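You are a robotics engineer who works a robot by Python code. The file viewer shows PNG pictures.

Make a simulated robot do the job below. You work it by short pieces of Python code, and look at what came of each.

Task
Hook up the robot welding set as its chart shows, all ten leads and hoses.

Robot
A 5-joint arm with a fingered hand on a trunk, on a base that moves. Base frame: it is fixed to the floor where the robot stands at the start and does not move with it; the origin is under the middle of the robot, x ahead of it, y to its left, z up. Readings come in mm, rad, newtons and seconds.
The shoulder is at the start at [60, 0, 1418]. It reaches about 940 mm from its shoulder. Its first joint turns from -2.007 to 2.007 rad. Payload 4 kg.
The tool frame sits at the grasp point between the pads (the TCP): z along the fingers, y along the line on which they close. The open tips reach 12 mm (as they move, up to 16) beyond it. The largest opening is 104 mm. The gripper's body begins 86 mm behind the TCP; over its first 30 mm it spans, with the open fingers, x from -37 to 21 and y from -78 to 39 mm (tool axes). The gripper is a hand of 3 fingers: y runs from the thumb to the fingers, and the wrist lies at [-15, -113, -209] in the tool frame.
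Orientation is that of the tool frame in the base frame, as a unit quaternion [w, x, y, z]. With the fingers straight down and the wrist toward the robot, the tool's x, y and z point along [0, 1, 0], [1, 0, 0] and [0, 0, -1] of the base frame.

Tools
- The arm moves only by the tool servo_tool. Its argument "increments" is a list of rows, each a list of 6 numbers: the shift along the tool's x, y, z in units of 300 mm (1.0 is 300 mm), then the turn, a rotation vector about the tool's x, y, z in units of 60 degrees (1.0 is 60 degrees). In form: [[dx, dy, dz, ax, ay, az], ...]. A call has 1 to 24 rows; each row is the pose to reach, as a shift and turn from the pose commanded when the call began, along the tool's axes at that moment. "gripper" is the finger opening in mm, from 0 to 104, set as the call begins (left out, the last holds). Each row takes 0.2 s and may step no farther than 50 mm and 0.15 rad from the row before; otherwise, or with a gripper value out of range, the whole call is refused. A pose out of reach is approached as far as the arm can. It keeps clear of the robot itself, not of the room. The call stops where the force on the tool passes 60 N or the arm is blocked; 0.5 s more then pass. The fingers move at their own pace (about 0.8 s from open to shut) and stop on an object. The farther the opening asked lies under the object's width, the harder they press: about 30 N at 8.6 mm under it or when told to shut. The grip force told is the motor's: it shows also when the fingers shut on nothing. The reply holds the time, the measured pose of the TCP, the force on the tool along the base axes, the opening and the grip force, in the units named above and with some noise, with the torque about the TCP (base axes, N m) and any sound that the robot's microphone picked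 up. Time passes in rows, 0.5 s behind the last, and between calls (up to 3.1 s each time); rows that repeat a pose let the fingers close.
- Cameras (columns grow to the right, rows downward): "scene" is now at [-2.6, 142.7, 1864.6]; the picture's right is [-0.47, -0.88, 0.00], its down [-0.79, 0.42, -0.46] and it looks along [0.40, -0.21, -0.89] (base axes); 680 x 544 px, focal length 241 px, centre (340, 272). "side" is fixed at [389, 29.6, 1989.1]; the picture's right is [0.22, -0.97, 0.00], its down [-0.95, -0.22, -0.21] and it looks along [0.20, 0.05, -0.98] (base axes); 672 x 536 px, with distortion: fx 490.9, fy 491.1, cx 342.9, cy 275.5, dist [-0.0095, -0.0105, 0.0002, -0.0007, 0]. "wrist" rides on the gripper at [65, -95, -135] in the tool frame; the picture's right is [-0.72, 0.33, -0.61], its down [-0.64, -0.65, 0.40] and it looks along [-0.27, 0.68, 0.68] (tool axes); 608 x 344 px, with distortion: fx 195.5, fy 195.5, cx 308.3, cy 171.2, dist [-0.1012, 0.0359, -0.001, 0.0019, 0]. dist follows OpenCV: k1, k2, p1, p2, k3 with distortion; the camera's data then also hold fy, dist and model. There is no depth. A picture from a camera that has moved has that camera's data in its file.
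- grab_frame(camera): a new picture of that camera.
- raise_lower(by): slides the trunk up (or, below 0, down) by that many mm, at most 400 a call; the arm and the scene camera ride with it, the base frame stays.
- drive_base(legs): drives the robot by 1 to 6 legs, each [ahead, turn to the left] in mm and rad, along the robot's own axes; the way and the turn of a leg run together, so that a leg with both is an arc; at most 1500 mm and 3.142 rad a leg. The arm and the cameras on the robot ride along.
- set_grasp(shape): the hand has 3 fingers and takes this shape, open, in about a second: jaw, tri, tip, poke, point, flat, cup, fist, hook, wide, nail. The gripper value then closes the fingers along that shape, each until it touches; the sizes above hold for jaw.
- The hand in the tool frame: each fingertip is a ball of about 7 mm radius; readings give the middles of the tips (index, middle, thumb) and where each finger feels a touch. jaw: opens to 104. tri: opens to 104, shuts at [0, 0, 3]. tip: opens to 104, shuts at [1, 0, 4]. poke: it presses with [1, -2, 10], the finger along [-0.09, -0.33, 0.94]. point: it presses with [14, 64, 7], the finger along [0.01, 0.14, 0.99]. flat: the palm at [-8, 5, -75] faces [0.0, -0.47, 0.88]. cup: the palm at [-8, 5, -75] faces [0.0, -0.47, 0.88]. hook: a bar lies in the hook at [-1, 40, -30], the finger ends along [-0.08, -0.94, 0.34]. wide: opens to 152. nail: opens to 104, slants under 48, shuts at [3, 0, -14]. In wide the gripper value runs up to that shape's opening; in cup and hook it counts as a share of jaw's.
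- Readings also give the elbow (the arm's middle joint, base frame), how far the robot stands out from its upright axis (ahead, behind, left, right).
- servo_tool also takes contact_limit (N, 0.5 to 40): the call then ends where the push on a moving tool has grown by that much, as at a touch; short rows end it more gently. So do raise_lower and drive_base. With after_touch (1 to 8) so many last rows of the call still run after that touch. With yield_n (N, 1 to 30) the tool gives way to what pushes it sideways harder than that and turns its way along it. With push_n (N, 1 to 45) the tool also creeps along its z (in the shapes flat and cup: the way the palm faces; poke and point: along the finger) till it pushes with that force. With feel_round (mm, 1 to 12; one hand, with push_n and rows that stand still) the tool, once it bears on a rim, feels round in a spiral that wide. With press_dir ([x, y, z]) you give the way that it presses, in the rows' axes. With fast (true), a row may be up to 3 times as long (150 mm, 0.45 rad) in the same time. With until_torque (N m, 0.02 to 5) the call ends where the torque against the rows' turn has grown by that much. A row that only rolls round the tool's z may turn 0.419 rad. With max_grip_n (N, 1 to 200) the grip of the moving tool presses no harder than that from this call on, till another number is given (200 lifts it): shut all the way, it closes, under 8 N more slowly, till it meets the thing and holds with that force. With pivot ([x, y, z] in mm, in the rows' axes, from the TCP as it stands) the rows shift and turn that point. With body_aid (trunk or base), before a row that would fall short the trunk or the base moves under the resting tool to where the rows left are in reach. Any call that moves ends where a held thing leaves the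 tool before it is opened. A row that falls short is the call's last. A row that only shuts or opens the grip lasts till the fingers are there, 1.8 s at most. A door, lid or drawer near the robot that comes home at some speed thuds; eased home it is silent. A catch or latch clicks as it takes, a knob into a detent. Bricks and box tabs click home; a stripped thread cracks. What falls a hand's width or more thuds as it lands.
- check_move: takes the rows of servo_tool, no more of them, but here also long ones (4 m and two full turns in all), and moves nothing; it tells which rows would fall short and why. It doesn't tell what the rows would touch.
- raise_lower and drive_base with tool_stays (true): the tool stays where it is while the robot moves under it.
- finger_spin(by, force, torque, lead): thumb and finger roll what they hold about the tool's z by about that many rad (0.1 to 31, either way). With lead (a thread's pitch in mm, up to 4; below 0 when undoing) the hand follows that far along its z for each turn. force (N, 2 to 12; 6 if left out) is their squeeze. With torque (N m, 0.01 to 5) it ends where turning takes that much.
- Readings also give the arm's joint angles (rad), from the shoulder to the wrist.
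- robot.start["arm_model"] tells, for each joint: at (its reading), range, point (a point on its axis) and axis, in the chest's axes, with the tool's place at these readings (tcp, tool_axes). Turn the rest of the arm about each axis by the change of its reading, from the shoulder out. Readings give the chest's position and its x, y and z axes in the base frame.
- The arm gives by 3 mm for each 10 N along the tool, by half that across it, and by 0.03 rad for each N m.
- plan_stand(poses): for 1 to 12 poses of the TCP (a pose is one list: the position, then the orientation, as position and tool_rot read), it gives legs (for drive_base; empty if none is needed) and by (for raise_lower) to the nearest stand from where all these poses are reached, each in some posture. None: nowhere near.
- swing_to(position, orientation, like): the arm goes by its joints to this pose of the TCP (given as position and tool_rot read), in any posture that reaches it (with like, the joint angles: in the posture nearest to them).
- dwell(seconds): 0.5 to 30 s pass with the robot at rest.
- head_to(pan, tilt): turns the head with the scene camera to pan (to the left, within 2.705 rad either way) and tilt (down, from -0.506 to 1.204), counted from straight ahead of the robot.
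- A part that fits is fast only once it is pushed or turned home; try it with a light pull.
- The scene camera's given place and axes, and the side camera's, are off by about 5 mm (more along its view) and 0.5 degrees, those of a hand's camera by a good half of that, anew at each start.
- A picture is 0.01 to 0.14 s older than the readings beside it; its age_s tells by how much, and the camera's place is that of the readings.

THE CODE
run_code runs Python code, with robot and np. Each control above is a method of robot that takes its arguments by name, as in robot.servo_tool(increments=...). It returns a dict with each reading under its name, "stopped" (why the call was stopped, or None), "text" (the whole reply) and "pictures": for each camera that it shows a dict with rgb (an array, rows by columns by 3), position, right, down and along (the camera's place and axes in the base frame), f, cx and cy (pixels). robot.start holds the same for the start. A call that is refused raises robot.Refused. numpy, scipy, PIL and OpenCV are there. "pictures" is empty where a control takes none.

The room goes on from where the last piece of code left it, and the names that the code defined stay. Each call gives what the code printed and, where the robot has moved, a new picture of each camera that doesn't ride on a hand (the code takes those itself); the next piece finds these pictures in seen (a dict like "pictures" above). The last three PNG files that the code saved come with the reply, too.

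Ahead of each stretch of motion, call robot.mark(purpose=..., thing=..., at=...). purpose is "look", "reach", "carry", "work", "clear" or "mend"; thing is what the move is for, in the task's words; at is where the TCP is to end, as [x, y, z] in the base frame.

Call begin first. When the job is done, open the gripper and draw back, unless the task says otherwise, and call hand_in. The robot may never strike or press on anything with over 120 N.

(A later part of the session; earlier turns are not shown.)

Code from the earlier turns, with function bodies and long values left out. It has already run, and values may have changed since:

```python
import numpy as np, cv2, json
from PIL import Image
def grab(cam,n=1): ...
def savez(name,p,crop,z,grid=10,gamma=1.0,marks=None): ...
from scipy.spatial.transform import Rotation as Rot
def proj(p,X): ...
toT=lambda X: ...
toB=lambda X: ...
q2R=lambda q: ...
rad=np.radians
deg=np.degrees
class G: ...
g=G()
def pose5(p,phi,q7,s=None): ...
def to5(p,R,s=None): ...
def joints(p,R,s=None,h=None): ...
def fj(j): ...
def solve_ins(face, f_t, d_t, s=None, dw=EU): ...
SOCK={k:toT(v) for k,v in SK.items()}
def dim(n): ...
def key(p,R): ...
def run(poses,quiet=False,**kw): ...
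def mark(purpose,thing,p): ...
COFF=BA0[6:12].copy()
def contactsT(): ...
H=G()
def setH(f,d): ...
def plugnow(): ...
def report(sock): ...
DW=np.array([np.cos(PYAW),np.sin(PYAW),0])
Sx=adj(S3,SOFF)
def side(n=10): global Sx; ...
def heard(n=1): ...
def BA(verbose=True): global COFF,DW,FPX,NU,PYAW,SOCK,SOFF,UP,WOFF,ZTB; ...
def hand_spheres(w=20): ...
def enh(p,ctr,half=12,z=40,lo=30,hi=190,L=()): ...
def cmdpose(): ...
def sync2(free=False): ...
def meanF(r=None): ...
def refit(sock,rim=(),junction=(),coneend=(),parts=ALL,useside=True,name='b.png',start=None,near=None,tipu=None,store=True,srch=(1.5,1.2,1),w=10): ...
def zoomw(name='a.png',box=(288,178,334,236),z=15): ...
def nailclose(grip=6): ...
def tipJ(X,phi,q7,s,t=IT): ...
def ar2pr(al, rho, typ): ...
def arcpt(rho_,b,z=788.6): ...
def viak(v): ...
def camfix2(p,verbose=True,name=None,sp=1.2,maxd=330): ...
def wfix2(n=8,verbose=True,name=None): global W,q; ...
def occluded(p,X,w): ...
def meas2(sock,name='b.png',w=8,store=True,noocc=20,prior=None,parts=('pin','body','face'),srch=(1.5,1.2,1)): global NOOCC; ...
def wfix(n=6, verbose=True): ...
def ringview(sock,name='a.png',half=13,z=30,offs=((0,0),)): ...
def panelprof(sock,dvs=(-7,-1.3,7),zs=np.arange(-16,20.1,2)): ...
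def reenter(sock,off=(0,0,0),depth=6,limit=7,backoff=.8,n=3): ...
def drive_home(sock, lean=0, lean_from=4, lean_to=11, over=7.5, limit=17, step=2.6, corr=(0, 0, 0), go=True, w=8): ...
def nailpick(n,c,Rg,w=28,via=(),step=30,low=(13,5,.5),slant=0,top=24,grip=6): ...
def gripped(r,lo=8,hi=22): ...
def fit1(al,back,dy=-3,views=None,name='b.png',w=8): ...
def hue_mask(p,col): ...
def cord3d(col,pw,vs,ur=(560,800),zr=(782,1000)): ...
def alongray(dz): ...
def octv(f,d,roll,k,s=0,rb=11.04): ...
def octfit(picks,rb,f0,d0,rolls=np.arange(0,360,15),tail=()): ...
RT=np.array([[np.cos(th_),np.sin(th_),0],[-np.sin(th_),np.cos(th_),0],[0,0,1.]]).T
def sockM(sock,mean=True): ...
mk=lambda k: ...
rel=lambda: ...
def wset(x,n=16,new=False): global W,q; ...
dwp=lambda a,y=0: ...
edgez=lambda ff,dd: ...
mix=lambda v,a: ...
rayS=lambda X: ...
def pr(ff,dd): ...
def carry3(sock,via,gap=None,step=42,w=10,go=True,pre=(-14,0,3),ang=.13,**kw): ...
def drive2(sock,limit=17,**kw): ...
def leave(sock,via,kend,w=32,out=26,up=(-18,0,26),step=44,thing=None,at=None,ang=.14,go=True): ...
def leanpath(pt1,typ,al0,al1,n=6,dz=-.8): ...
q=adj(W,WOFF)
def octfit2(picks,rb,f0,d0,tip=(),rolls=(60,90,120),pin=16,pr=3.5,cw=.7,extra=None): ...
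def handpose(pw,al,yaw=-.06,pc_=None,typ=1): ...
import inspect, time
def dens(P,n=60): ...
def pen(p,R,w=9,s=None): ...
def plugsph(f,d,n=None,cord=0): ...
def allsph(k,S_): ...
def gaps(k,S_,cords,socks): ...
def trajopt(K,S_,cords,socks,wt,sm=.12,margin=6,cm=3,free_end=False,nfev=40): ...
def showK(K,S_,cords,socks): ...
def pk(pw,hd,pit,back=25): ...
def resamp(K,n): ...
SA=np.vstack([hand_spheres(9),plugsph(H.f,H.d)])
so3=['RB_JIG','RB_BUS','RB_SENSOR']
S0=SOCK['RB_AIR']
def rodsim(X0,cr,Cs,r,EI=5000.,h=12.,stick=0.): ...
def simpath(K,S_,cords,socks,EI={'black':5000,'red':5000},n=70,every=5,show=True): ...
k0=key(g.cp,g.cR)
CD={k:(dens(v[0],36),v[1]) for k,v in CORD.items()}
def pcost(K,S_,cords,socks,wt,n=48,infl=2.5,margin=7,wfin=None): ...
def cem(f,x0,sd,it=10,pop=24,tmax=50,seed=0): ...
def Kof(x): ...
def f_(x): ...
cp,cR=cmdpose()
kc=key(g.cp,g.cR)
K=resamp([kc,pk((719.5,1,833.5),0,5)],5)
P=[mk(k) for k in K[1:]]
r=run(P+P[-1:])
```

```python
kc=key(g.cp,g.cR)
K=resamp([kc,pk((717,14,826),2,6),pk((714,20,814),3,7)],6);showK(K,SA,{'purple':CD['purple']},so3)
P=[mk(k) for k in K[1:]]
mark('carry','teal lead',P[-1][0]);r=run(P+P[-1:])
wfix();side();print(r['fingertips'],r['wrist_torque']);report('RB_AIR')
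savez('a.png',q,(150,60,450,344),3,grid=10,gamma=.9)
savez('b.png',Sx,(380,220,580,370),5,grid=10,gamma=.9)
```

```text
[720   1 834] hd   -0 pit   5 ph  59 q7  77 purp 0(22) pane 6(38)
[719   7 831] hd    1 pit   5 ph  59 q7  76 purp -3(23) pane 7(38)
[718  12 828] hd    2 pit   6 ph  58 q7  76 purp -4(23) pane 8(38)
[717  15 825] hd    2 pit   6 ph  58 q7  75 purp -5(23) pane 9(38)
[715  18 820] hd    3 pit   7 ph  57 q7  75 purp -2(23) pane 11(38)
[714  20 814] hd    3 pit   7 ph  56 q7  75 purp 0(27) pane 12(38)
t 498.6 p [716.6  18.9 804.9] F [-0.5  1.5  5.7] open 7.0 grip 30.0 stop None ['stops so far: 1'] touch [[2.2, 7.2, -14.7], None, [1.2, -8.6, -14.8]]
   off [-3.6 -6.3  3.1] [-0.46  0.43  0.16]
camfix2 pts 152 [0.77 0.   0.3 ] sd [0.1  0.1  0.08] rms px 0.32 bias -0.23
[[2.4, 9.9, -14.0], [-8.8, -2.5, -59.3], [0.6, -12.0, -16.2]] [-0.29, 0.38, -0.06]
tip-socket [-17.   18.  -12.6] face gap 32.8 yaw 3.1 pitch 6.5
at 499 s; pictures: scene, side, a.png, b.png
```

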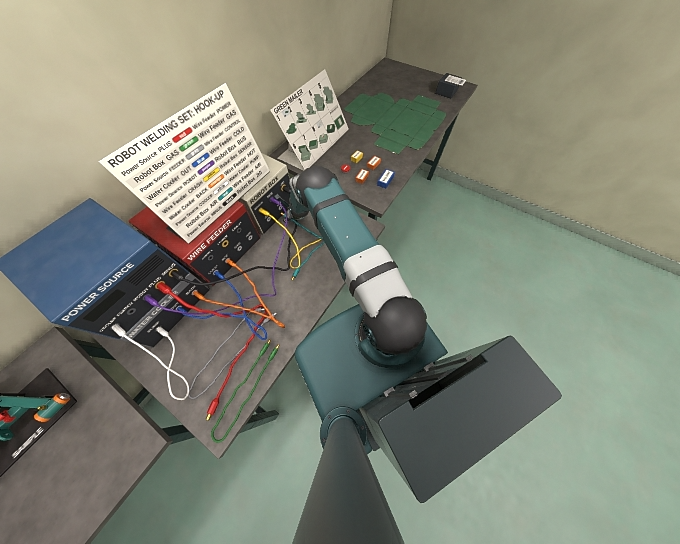

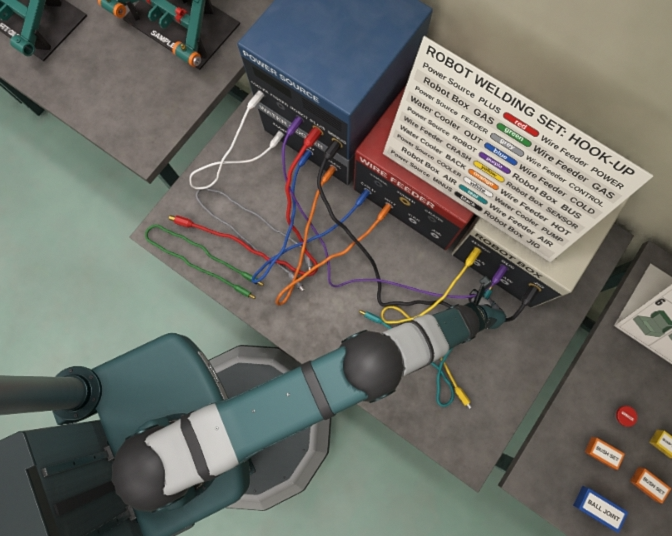

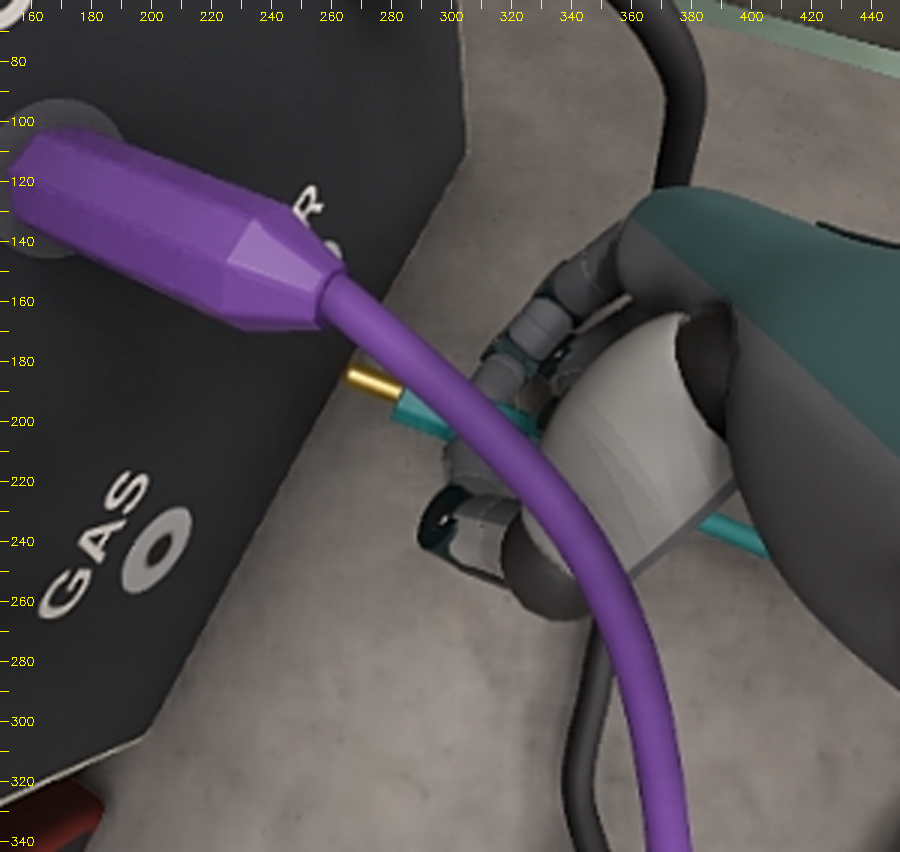

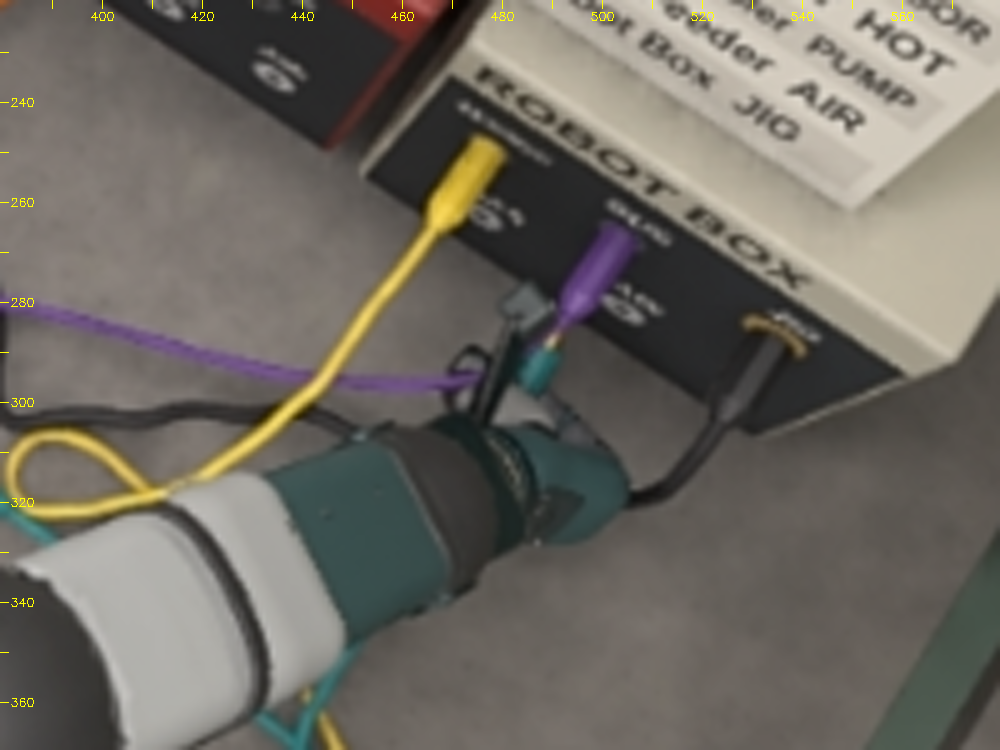

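```python
kc=key(g.cp,g.cR)
K=resamp([kc,pk((720,13,820),1,5),pk((722,4,831),0,4)],5)
P=[mk(k) for k in K[1:]]
mark('carry','teal lead',P[-1][0]);r=run(P+P[-1:])
wfix();side();print(meanF(),r['fingertips'],r['wrist_torque']);report('RB_AIR')
savez('a.png',q,(150,60,450,344),3,grid=10,gamma=.9)
zoomw('c.png',(245,170,335,222),14)
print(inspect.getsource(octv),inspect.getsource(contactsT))
```

```text
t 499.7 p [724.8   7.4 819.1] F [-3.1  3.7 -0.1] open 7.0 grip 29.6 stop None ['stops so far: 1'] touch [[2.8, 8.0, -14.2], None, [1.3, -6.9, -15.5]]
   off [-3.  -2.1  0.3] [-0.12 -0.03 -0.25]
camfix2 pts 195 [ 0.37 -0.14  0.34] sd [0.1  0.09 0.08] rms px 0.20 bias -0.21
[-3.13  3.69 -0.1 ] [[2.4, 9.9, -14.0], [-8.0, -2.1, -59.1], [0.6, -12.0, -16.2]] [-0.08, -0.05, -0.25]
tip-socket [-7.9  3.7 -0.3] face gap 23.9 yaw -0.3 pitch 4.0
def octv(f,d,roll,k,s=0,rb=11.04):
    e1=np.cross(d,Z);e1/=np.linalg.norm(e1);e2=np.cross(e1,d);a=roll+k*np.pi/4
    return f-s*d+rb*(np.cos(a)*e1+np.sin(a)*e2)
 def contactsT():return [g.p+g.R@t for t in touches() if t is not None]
at 500 s; pictures: scene, side, a.png, c.png
```

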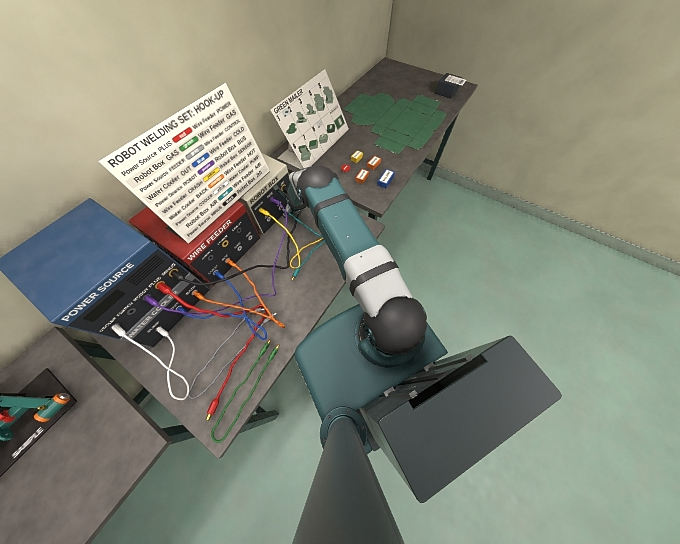

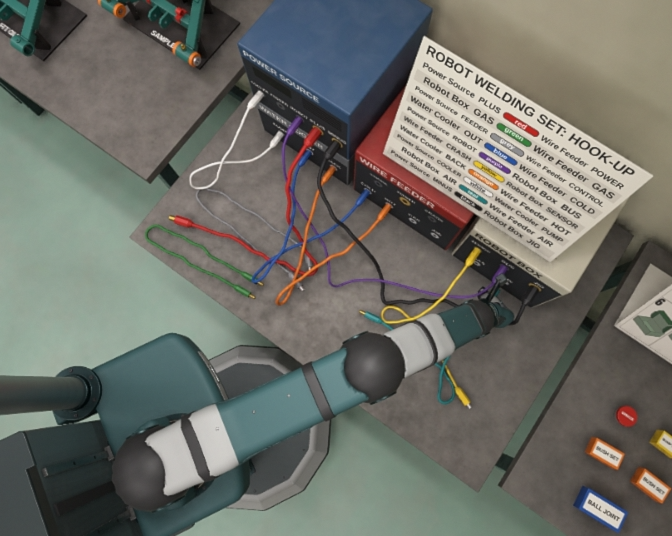

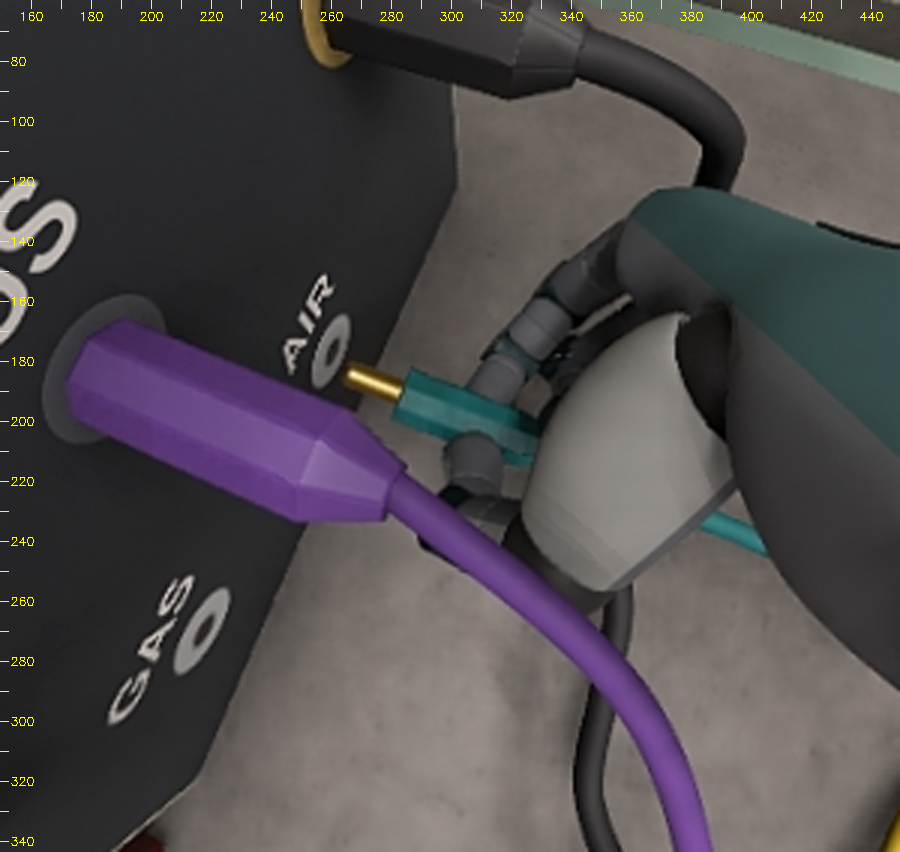

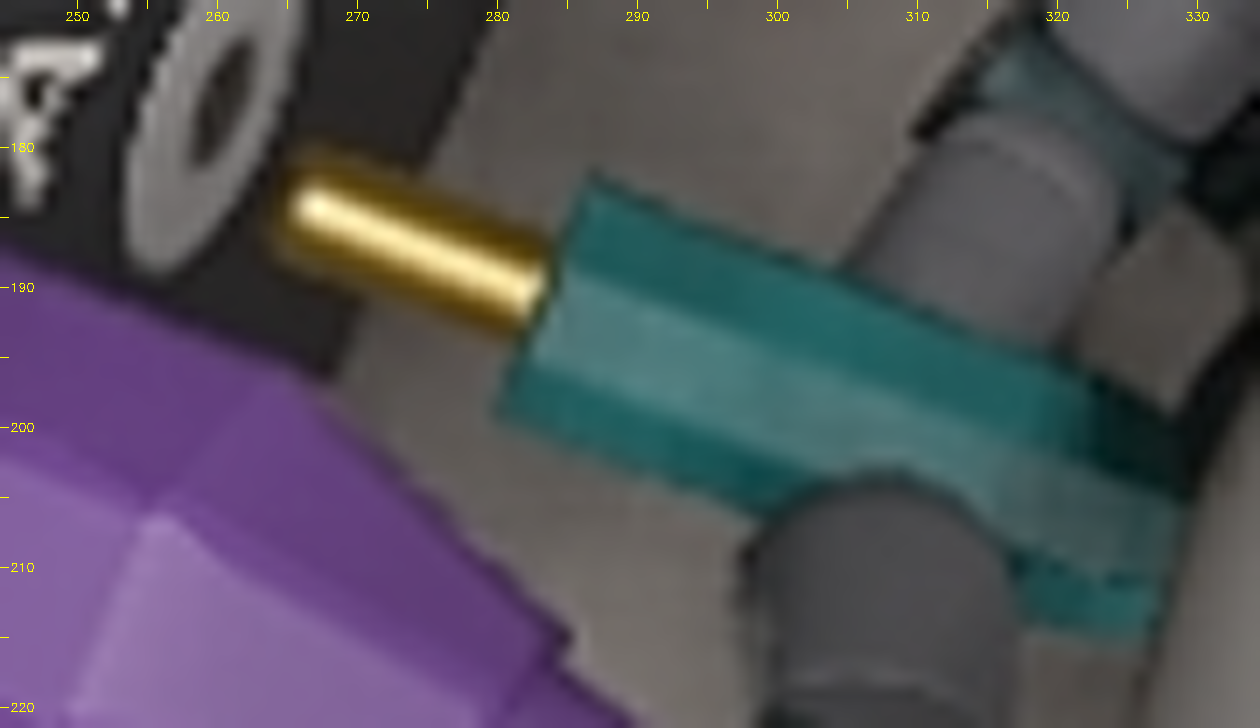

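```python
wfix(16)
def pickview(name,box,z=24,ch=None,L=(),gam=.7):
    x0,y0,x1,y1=box;I=q['fl'][y0:y1,x0:x1].astype(np.float32)
    if ch is not None:I=np.repeat((I@np.array(ch,np.float32))[...,None],3,2)
    lo,hi=np.percentile(I,1),np.percentile(I,96);I=np.clip((I-lo)/(hi-lo),0,1)**gam*255
    im=cv2.resize(I.astype(np.float32),None,fx=z,fy=z,interpolation=cv2.INTER_CUBIC).clip(0,255).astype(np.uint8).copy()
    for x in range(x0+1,x1):
        if x%2==0:X=int((x-x0+.5)*z);cv2.line(im,(X,0),(X,8),(255,255,0),1);x%4==0 and cv2.putText(im,str(x),(X-12,20),0,.4,(255,255,0),1)
    for y in range(y0+1,y1):
        if y%2==0:Y=int((y-y0+.5)*z);cv2.line(im,(0,Y),(8,Y),(255,255,0),1);y%4==0 and cv2.putText(im,str(y),(10,Y+4),0,.4,(255,255,0),1)
    for l in L:cv2.polylines(im,[((proj(q,toB(l))-[x0,y0]+.5)*z*16).astype(np.int32)],False,(255,0,255),1,cv2.LINE_AA,4)
    Image.fromarray(im).save(name)
def octwire(f,d,roll,D_):
    rb=D_['rb'];return [np.array([octv(f,d,roll,k,s,rb) for k in range(9)]) for s in(0,36)]+[np.array([f,f+d*D_['pin']])]
pickview('a.png',(258,174,298,206),24);pickview('b.png',(304,190,336,220),24)
```

```text
camfix2 pts 196 [ 0.37 -0.14  0.34] sd [0.1  0.09 0.08] rms px 0.21 bias -0.22
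at 500 s; pictures: a.png, b.png
```

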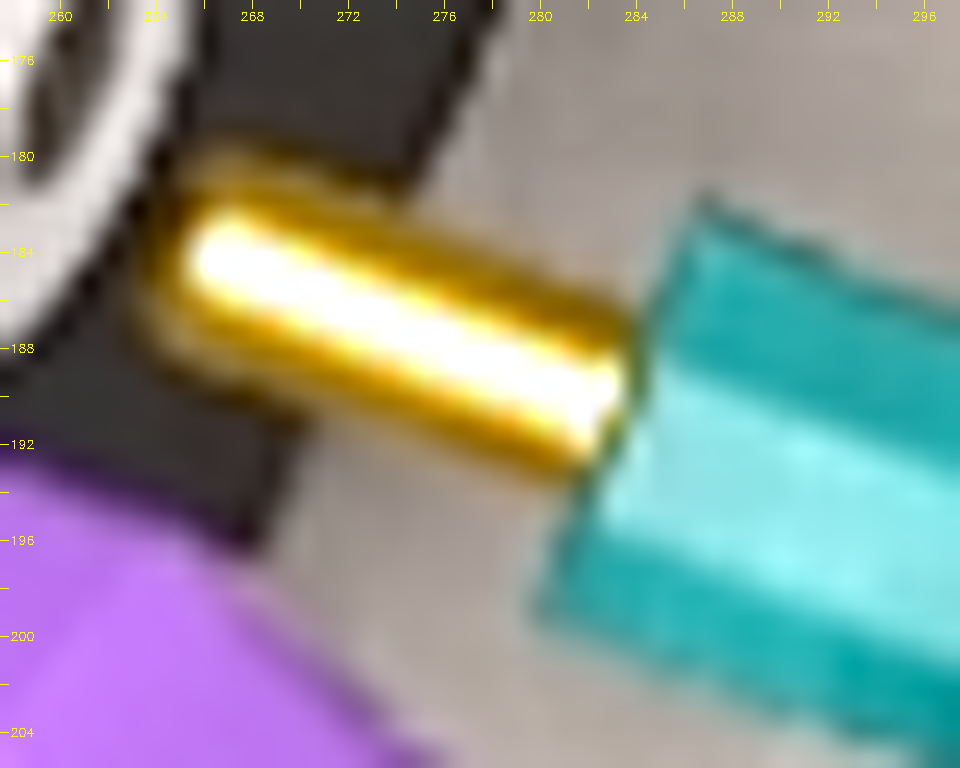

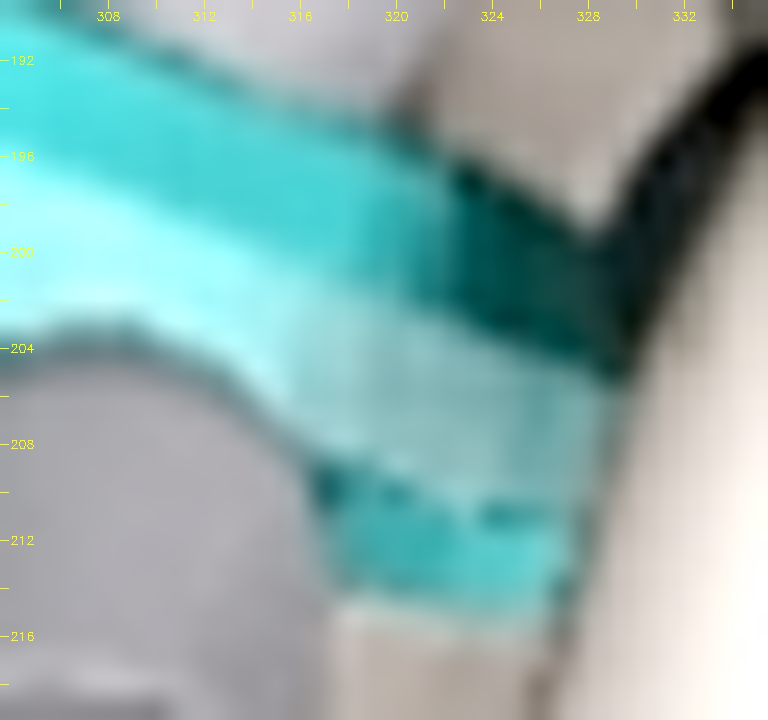

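```python
f0,d0=plugnow()
pk_=[(0,0,(286.7,181.8)),(1,0,(284.6,188.0)),(2,0,(281.9,195.2)),(3,0,(279.9,199.1)),(1,None,(321,201.9)),(2,None,(319,209.3)),(0,None,(322,196.2)),(3,None,(319,214.0)),(1,None,(296,192.6)),(2,None,(296,200.6)),(2,36,(323.0,210.9))]
f,d=octfit2(pk_,7.6,f0,d0,rolls=(0,30,60,90,330,300))
print('tip-socket',(f+16*d-S0).round(1))
f2,d2=refit('RB_AIR',useside=False,store=False,start=(f,d),w=8)
for al in (28,31,34,37,40):
  for gap in (16,8,0):
    p_,R_=solve_ins(S0-DW*gap,H.f-25*H.d+25*np.array([np.cos(rad(al)),-.02,np.sin(rad(al))]),np.array([np.cos(rad(al)),-.02,np.sin(rad(al))]),None,DW);o=gaps(key(p_,R_),hand_spheres(9),{'purple':CD['purple']},so3)
    print(al,gap,{k:(round(v.min(),1),np.unravel_index(v.argmin(),v.shape)[0]) for k,v in o.items() if v.min()<20})
```

```text
cost 8.1 roll 41 sd [0.2 0.3 1.4 0.5 2.6 1.8] res [-0.8  2.4  0.7  0.3  0.1 -0.7 -0.6 -1.2 -1.   0.5 -1.3  1.4  0.4  0.8  0.5 -0.3  0.3 -0.8 -0.7]
  in hand [26.8 -4.8 -8. ] [ 0.946 -0.179  0.271] alpha 15.7
tip-socket [-9.4  5.4 10.9]
face [743.8   1.2 832. ] heading -0.4 pitch 5.2 rb 7.7 n [54] rms 0.64 sd [0.3 0.2 1.1 0.5 2.1 0.1]
  tip [-7.8  3.4 -0.7] in hand [24.  -0.4 -2. ] [ 0.889 -0.029  0.458]
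28 16 {'purple': (np.float64(-0.2), np.int64(22)), 'RB_JIG': (np.float64(17.0), np.int64(24)), 'RB_BUS': (np.float64(4.8), np.int64(22)), 'panel': (np.float64(19.7), np.int64(33))}
28 8 {'purple': (np.float64(-0.5), np.int64(22)), 'RB_JIG': (np.float64(10.6), np.int64(25)), 'RB_BUS': (np.float64(-0.7), np.int64(22)), 'panel': (np.float64(11.7), np.int64(33))}
28 0 {'purple': (np.float64(-0.5), np.int64(22)), 'RB_JIG': (np.float64(4.7), np.int64(25)), 'RB_BUS': (np.float64(-4.5), np.int64(22)), 'panel': (np.float64(3.7), np.int64(33))}
31 16 {'purple': (np.float64(0.1), np.int64(22)), 'RB_BUS': (np.float64(6.9), np.int64(22))}
31 8 {'purple': (np.float64(-0.0), np.int64(22)), 'RB_JIG': (np.float64(14.7), np.int64(24)), 'RB_BUS': (np.float64(1.1), np.int64(22)), 'panel': (np.float64(19.4), np.int64(33))}
31 0 {'purple': (np.float64(-0.5), np.int64(23)), 'RB_JIG': (np.float64(9.0), np.int64(25)), 'RB_BUS': (np.float64(-3.3), np.int64(22)), 'panel': (np.float64(11.4), np.int64(33))}
34 16 {'purple': (np.float64(0.7), np.int64(22)), 'RB_BUS': (np.float64(9.2), np.int64(22))}
34 8 {'purple': (np.float64(0.2), np.int64(23)), 'RB_JIG': (np.float64(18.4), np.int64(24)), 'RB_BUS': (np.float64(3.2), np.int64(22))}
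34 0 {'purple': (np.float64(-0.6), np.int64(23)), 'RB_JIG': (np.float64(12.9), np.int64(24)), 'RB_BUS': (np.float64(-1.6), np.int64(22)), 'panel': (np.float64(16.8), np.int64(15))}
37 16 {'purple': (np.float64(0.9), np.int64(22)), 'RB_BUS': (np.float64(11.7), np.int64(22))}
37 8 {'purple': (np.float64(0.2), np.int64(23)), 'RB_BUS': (np.float64(5.5), np.int64(22))}
37 0 {'purple': (np.float64(-1.4), np.int64(23)), 'RB_JIG': (np.float64(16.7), np.int64(24)), 'RB_BUS': (np.float64(0.4), np.int64(22)), 'panel': (np.float64(16.8), np.int64(15))}
40 16 {'purple': (np.float64(1.6), np.int64(22)), 'RB_BUS': (np.float64(14.2), np.int64(22))}
40 8 {'purple': (np.float64(-0.1), np.int64(23)), 'RB_BUS': (np.float64(8.0), np.int64(22))}
40 0 {'purple': (np.float64(-1.4), np.int64(23)), 'RB_BUS': (np.float64(2.6), np.int64(22)), 'panel': (np.float64(16.8), np.int64(15))}
at 500 s; pictures: b.png
```

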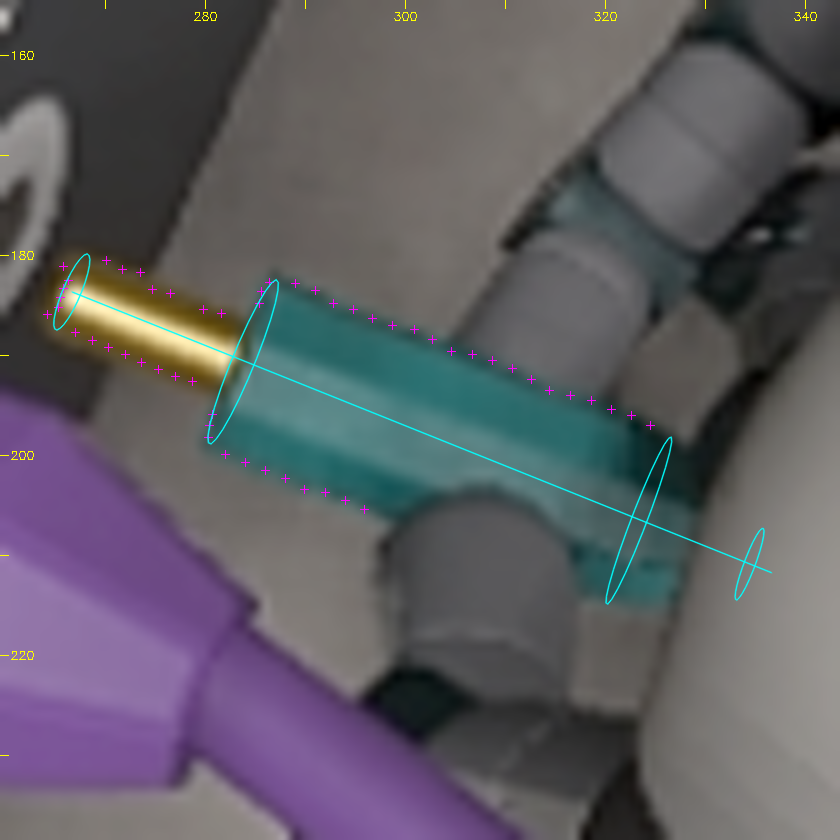

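```python
fo,do=f,d;fr,dr=f2,d2
side(30);sc_=grab('scene',40)
def ov(p,ctr,half,z,cands):
    im0=enh(p,ctr,half,z,lo=15,hi=230);x0,y0=int(ctr[0]-half),int(ctr[1]-half);im=im0.copy()
    for (ff,dd),col in cands:
        L=np.array([ff-36*dd,ff,ff+16*dd]);uv=((proj(p,toB(L))-[x0,y0]+.5)*z).astype(np.int32)
        cv2.polylines(im,[uv],False,col,1,cv2.LINE_AA)
        for a in uv:cv2.circle(im,tuple(int(x) for x in a),3,col,-1)
    for so in ('RB_AIR','RB_GAS','RB_BUS','RB_JIG'):
        a=((proj(p,toB(SOCK[so])).ravel()-[x0,y0]+.5)*z).astype(int);cv2.drawMarker(im,(int(a[0]),int(a[1])),(0,255,0),0,10,1)
    return np.hstack([im0,im])
cs=[((fo,do),(255,0,255)),((fr,dr),(0,255,255))]
Image.fromarray(ov(Sx,proj(Sx,toB(fr)).ravel(),18,18,cs)).save('a.png')
Image.fromarray(ov(sc_,proj(sc_,toB(fr)).ravel(),16,20,cs)).save('b.png')
print(COFF)
```

```text
[-2.763 -0.863 -3.095 -0.005 -0.005  0.002]
at 500 s; pictures: a.png, b.png
```

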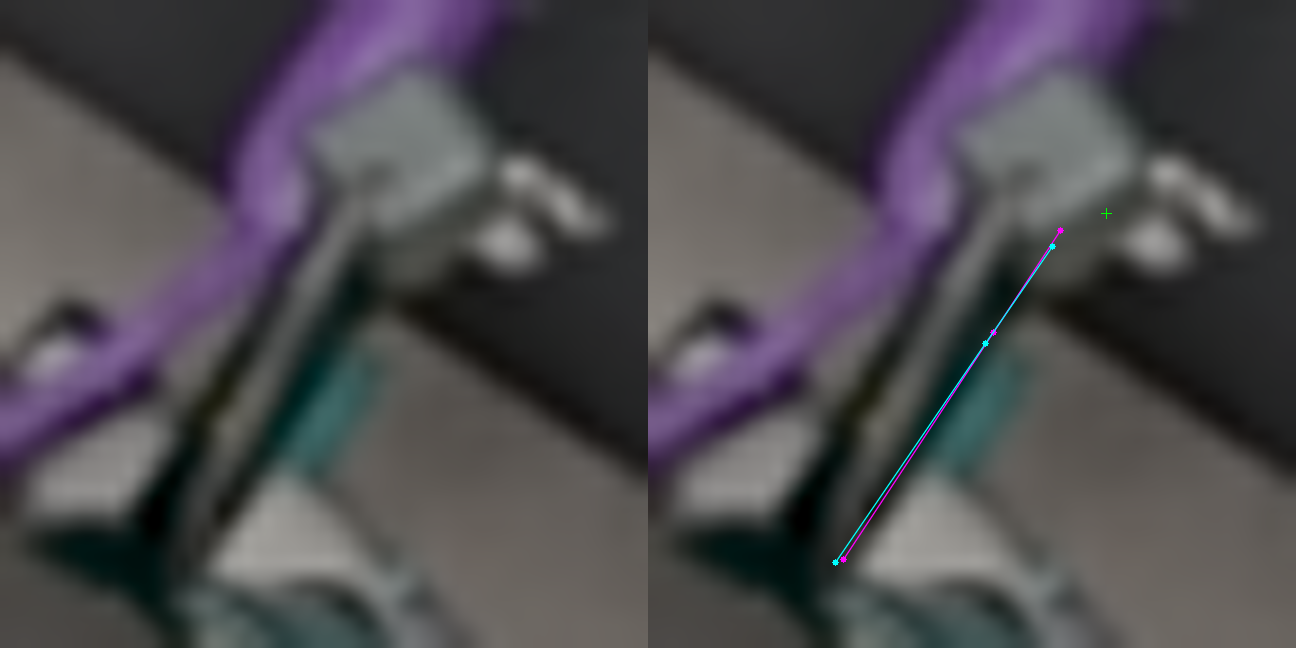

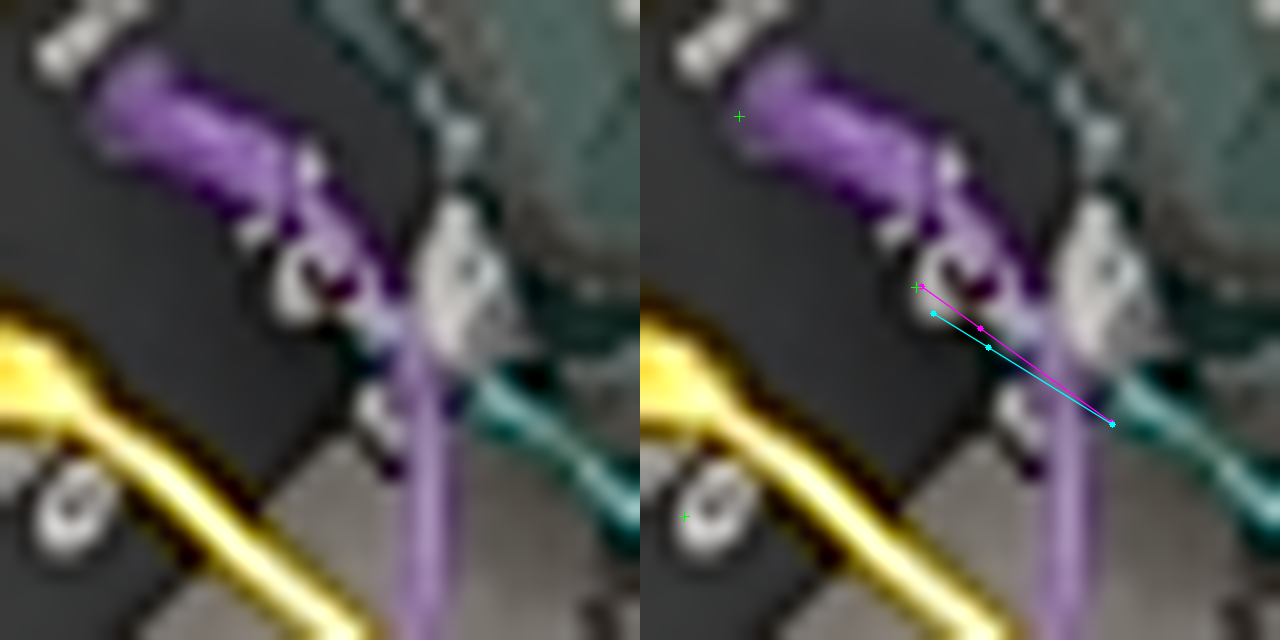

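```python
cand={'oct':(g.R.T@(fo-g.p),g.R.T@do),'ref':(g.R.T@(fr-g.p),g.R.T@dr)}
def logR(t):
    l=[l for l in g.log if abs(l['t']-t)<.15][-1];return RT.T@q2R(l['tool_rot']),toT(l['position'])
obs={489.9:((691.3,24.2,860.2),(483.9,283.3),(482.7,290.3)),492.0:((709.1,20.9,840.4),(486.7,279.5),(485.3,286.9)),495.7:((712.2,-15.7,831.7),(506.9,290.3),(503.0,295.4))}
for t,(p_,tip,face) in obs.items():
    R_,pl=logR(t)
    for nm,(ft,dt) in cand.items():
        print(t,nm,'tip res',(proj(Sx,toB(np.array(p_)+R_@(ft+16*dt))).ravel()-tip).round(1),'face res',(proj(Sx,toB(np.array(p_)+R_@ft)).ravel()-face).round(1))
R_=pose5(k0[:3],k0[3],k0[4]);p_=np.array([635.155,22.543,955.01])
for nm,(ft,dt) in cand.items():print(nm,'scene pin mid',(proj(sc_,toB(p_+R_@(ft+8*dt))).ravel()-(288.2,196.5)).round(1))
# edge spacing along the body
from scipy.ndimage import map_coordinates
a=np.array([283.3,190.4]);t_=np.array([40.2,15.9]);t_/=np.linalg.norm(t_);n_=np.array([-t_[1],t_[0]]);ss=np.arange(-13,13.01,.1)
for s0,s1 in ((2,7),(7,12),(12,17),(17,22),(22,27),(27,32),(32,37),(37,42)):
    U=a+np.arange(s0,s1,.5)[:,None,None]*t_+ss[None,:,None]*n_
    I=np.stack([map_coordinates(q['fl'][...,c],[U[...,1],U[...,0]],order=3).mean(0) for c in range(3)],-1);dR=np.gradient(I[:,0]);o=[]
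    for c,sg in((-9,-1),(-3,1),(4.7,-1),(9.3,1)):
        m=np.abs(ss-c)<1.7;w=np.maximum(0,dR[m]*sg-.4*(dR[m]*sg).max());o.append((ss[m]*w).sum()/w.sum() if w.sum()>0 else np.nan)
    print(s0,np.round(o,2),np.round([o[3]-o[0],o[2]-o[1],o[1]-o[0]],2))
```

```text
489.9 oct tip res [-0.3 -0.3] face res [ 0.1 -0.4]
489.9 ref tip res [1.7 0.2] face res [ 1.4 -0.1]
492.0 oct tip res [-0.8  0.1] face res [ 0.  -0.6]
492.0 ref tip res [1.4 0.4] face res [ 1.3 -0.3]
495.7 oct tip res [ 0.3 -0. ] face res [0.8 0.8]
495.7 ref tip res [0.3 0.7] face res [0.7 1.4]
oct scene pin mid [ 0.5 -0.1]
ref scene pin mid [0.8 1.3]
2 [-9.21 -2.18  4.81  9.72] [18.92  6.99  7.03]
7 [-8.95 -2.24  4.77  9.74] [18.68  7.01  6.7 ]
12 [-9.15 -2.3   4.82  9.43] [18.58  7.12  6.85]
17 [-9.37 -2.28  4.78  9.45] [18.83  7.07  7.09]
22 [-9.28 -2.36  4.46  8.01] [17.29  6.82  6.92]
27 [-9.13 -2.46  3.1   7.92] [17.06  5.56  6.68]
32 [-9.54 -2.42  3.21  8.44] [17.98  5.63  7.12]
37 [-9.41 -2.59  4.2   8.99] [18.4   6.79  6.82]
at 500 s; pictures: none, as the robot has not moved
```

```python
lam=.15;f=fo*(1-lam)+fr*lam;d=do*(1-lam)+dr*lam;d/=np.linalg.norm(d);setH(f,d);report('RB_AIR');print(H.f,H.d)
SA=np.vstack([hand_spheres(9),plugsph(H.f,H.d)])
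def tipmove(sock,T,pit=None,yaw=None,n=3,go=True,hold=1,**kw):
    # move so that the measured tip comes to socket+T; the present deflection is taken to last
    pin=dim(H.n)['pin'];f,d=plugnow();p0=deg(np.arcsin(d[2]));y0=deg(np.arctan2(d[1],d[0])-PYAW)
    dw=dwp(p0 if pit is None else pit,y0 if yaw is None else yaw);tt=H.f+pin*H.d
    kA=key(*solve_ins(f+pin*d,tt,H.d,None,d));kB=key(*solve_ins(SOCK[sock]+DW*T[0]+np.array([0,T[1],T[2]]),tt,H.d,None,dw));kc=key(g.cp,g.cR)
    P=[mk(kc+(kB-kA)*(i/n)) for i in range(1,n+1)];P+=P[-1:]*hold
    if not go:return kB
    mark('carry',H.n.rstrip('12')+' lead',P[-1][0]);r=run(P,**kw)
    if r['stopped']:sync2()
    wfix(verbose=False);report(sock);print('  mean F',meanF().round(1),toT(r['wrist_torque']).round(2),heard());return r
for pit in (17,14,11):
    showK([tipmove('RB_AIR',(3,0,0),pit,0,go=False)],SA[:38],{'purple':CD['purple']},so3)
r=tipmove('RB_AIR',(-2.5,0,0),14,0,n=3)
ringview('RB_AIR','a.png',half=16,z=22)
```

```text
tip-socket [-9.1  5.1  9.2] face gap 24.4 yaw 2.2 pitch 16.9
[26.36  -4.146 -7.089] [ 0.941 -0.157  0.3  ]
[731  -2 822] hd    0 pit  17 ph  61 q7  79 purp 6(23) BUS 13(22)
[731  -2 824] hd    0 pit  14 ph  64 q7  79 purp 4(23) BUS 9(22)
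[730  -2 826] hd    0 pit  11 ph  68 q7  78 purp 4(23) BUS 5(22) pane 10(33)
t 500.8 p [729.4   0.3 812.8] F [-0.9  4.2  4.1] open 7.0 grip 30.1 stop None ['stops so far: 1'] touch [[3.0, 7.2, -14.0], None, [1.3, -9.0, -14.8]]
   off [-4.  -6.1  1.2] [-0.33 -0.09 -0.13]
tip-socket [-3.2 -2.4  2. ] face gap 18.8 yaw 0.2 pitch 14.1
  mean F [-0.9  4.2  4.1] [-0.36  0.12 -0.28] []
at 501 s; pictures: scene, side, a.png
```

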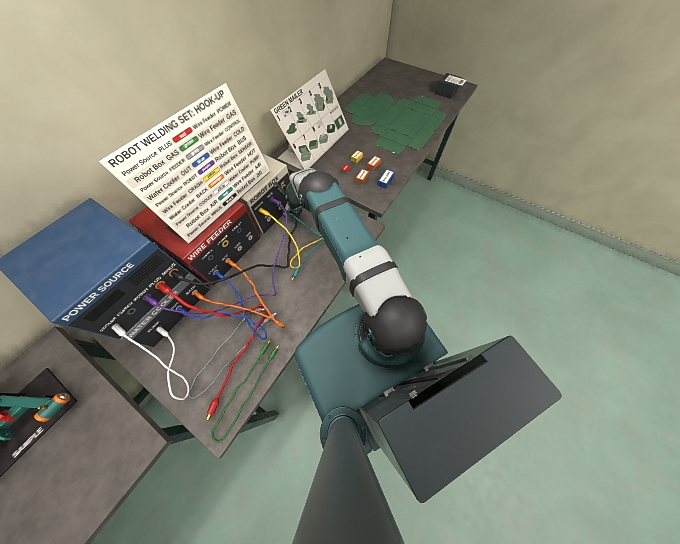

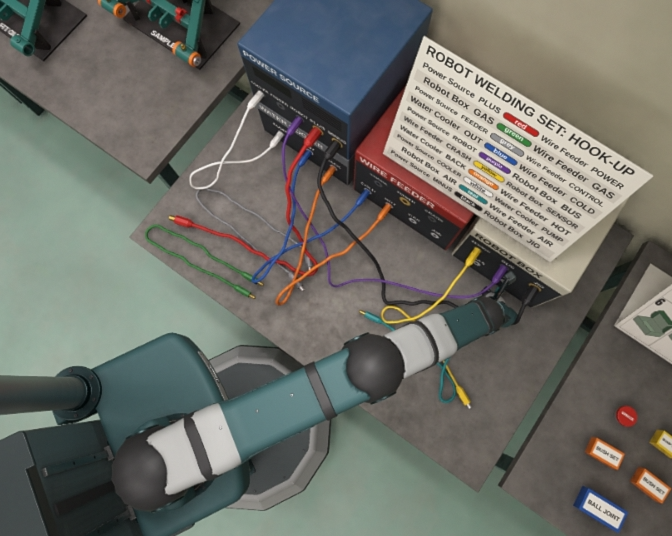

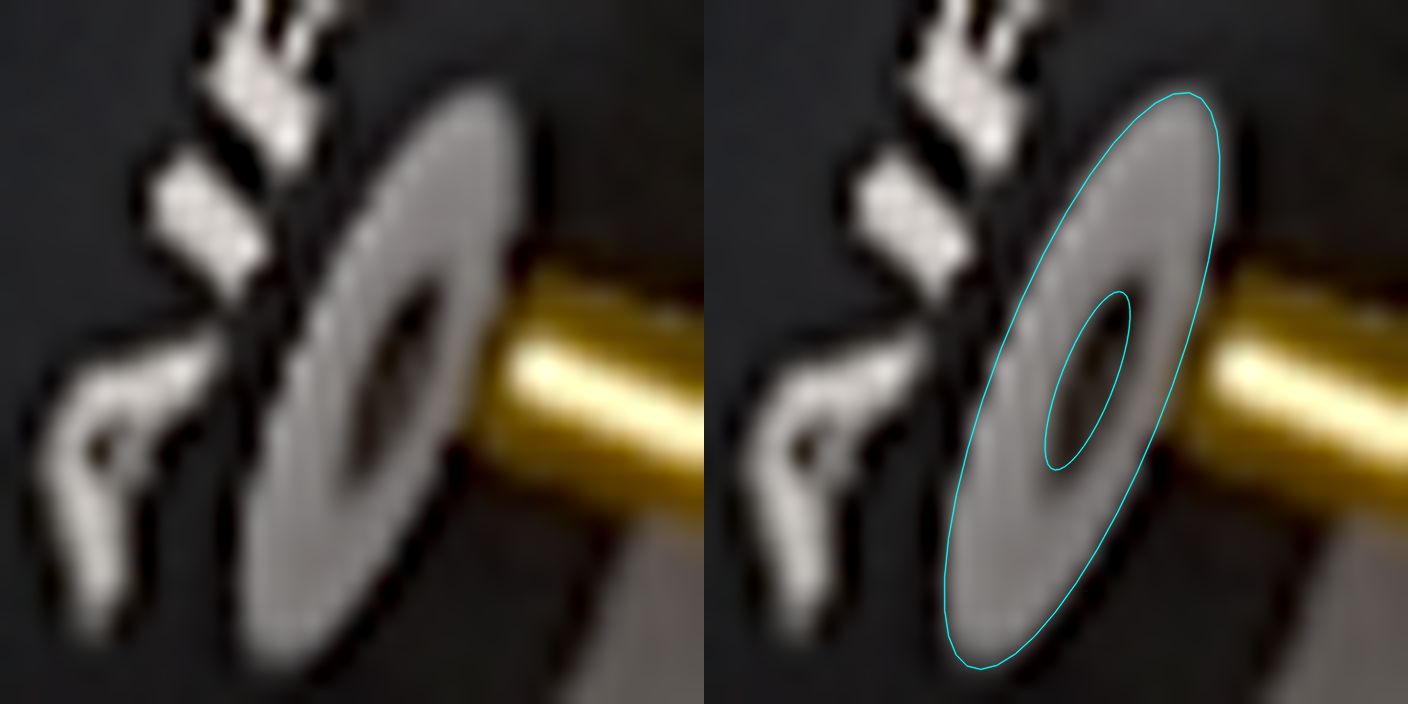

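```python
r=tipmove('RB_AIR',(-1.3,-.2,0),n=2)
ringview('RB_AIR','a.png',half=16,z=22)
```

```text
t 501.8 p [731.4   1.3 810.3] F [-2.4  2.8  4.8] open 7.0 grip 30.1 stop None ['stops so far: 1'] touch [[3.4, 7.0, -13.9], None, [0.5, -7.5, -15.3]]
   off [-3.9 -7.3  0.7] [-0.55 -0.11  0.07]
tip-socket [-1.1 -1.6  0.1] face gap 16.7 yaw 0.4 pitch 14.1
  mean F [-2.4  2.8  4.8] [-0.46  0.19 -0.22] []
at 502 s; pictures: scene, side, a.png
```

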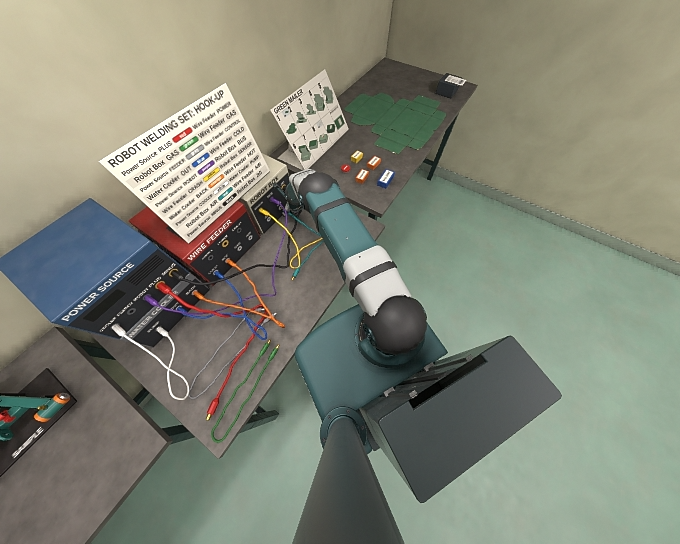

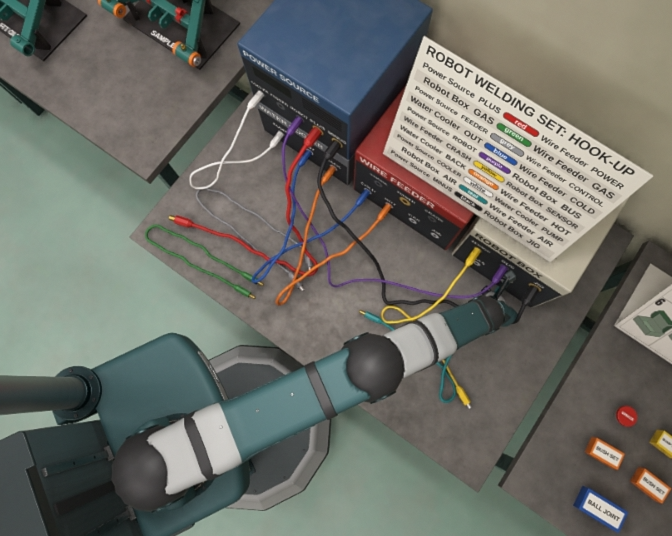

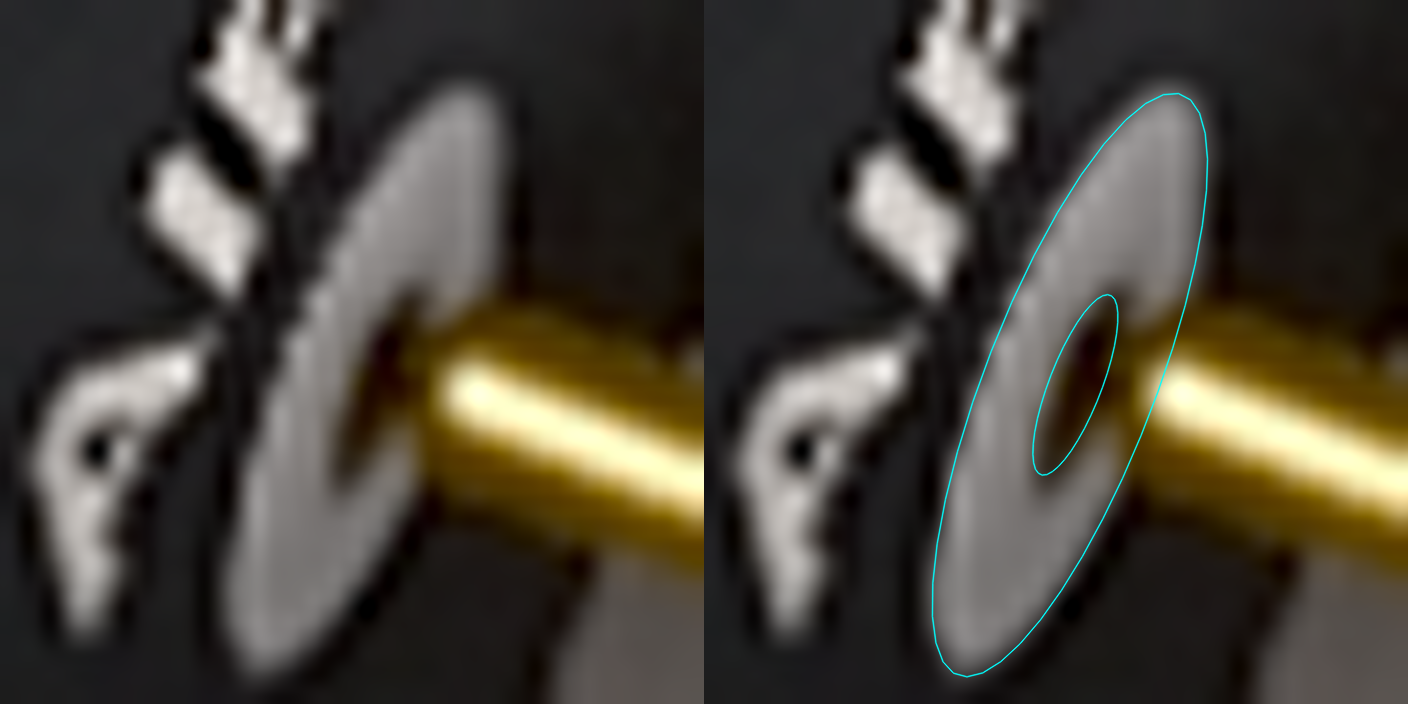

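```python
def rel(ds,sock=None,purpose='work',hold=0,**kw):
    kc=key(g.cp,g.cR);P=[mk(kc+np.r_[DW*a[0]+np.array([0,a[1],a[2]]),0,0]) for a in ds];P+=P[-1:]*hold
    mark(purpose,H.n.rstrip('12')+' lead',P[-1][0]);r=run(P,**kw)
    if r['stopped'] or 'push_n' in kw:sync2()
    wfix(verbose=False)
    if sock:report(sock)
    print('  F',(meanF() if hold else g.F).round(1),toT(r['wrist_torque']).round(2),'defl',(g.p-g.cp).round(1),heard(),r['fingertips']);return r
r=rel([(.4,2.0,0),(1.8,2.5,0),(3.4,2.7,0),(5,2.9,0)],'RB_AIR',contact_limit=6)
ringview('RB_AIR','a.png',half=16,z=22);zoomw('c.png',(245,170,335,222),14)
```

```text
t 503.2 p [730.7   0.5 812.4] F [-0.5  4.7  3.8] open 7.0 grip 29.9 stop stopped in row 4: the force on the tool changed by as much as was asked; the commanded pose now lies on the row's line, as far along as the tool got ['stops so far: 1'] touch [[2.2, 7.1, -14.1], None, [0.9, -8.0, -14.8]]
tip-socket [-1.8 -3.2  0.3] face gap 17.3 yaw 0.4 pitch 13.9
  F [-0.5  4.7  3.8] [-0.49  0.21 -0.22] defl [-2.7 -5.6  2.4] [] [[2.4, 9.9, -14.0], [-7.4, -2.2, -58.0], [0.6, -12.0, -16.2]]
at 503 s; pictures: scene, side, a.png, c.png
```

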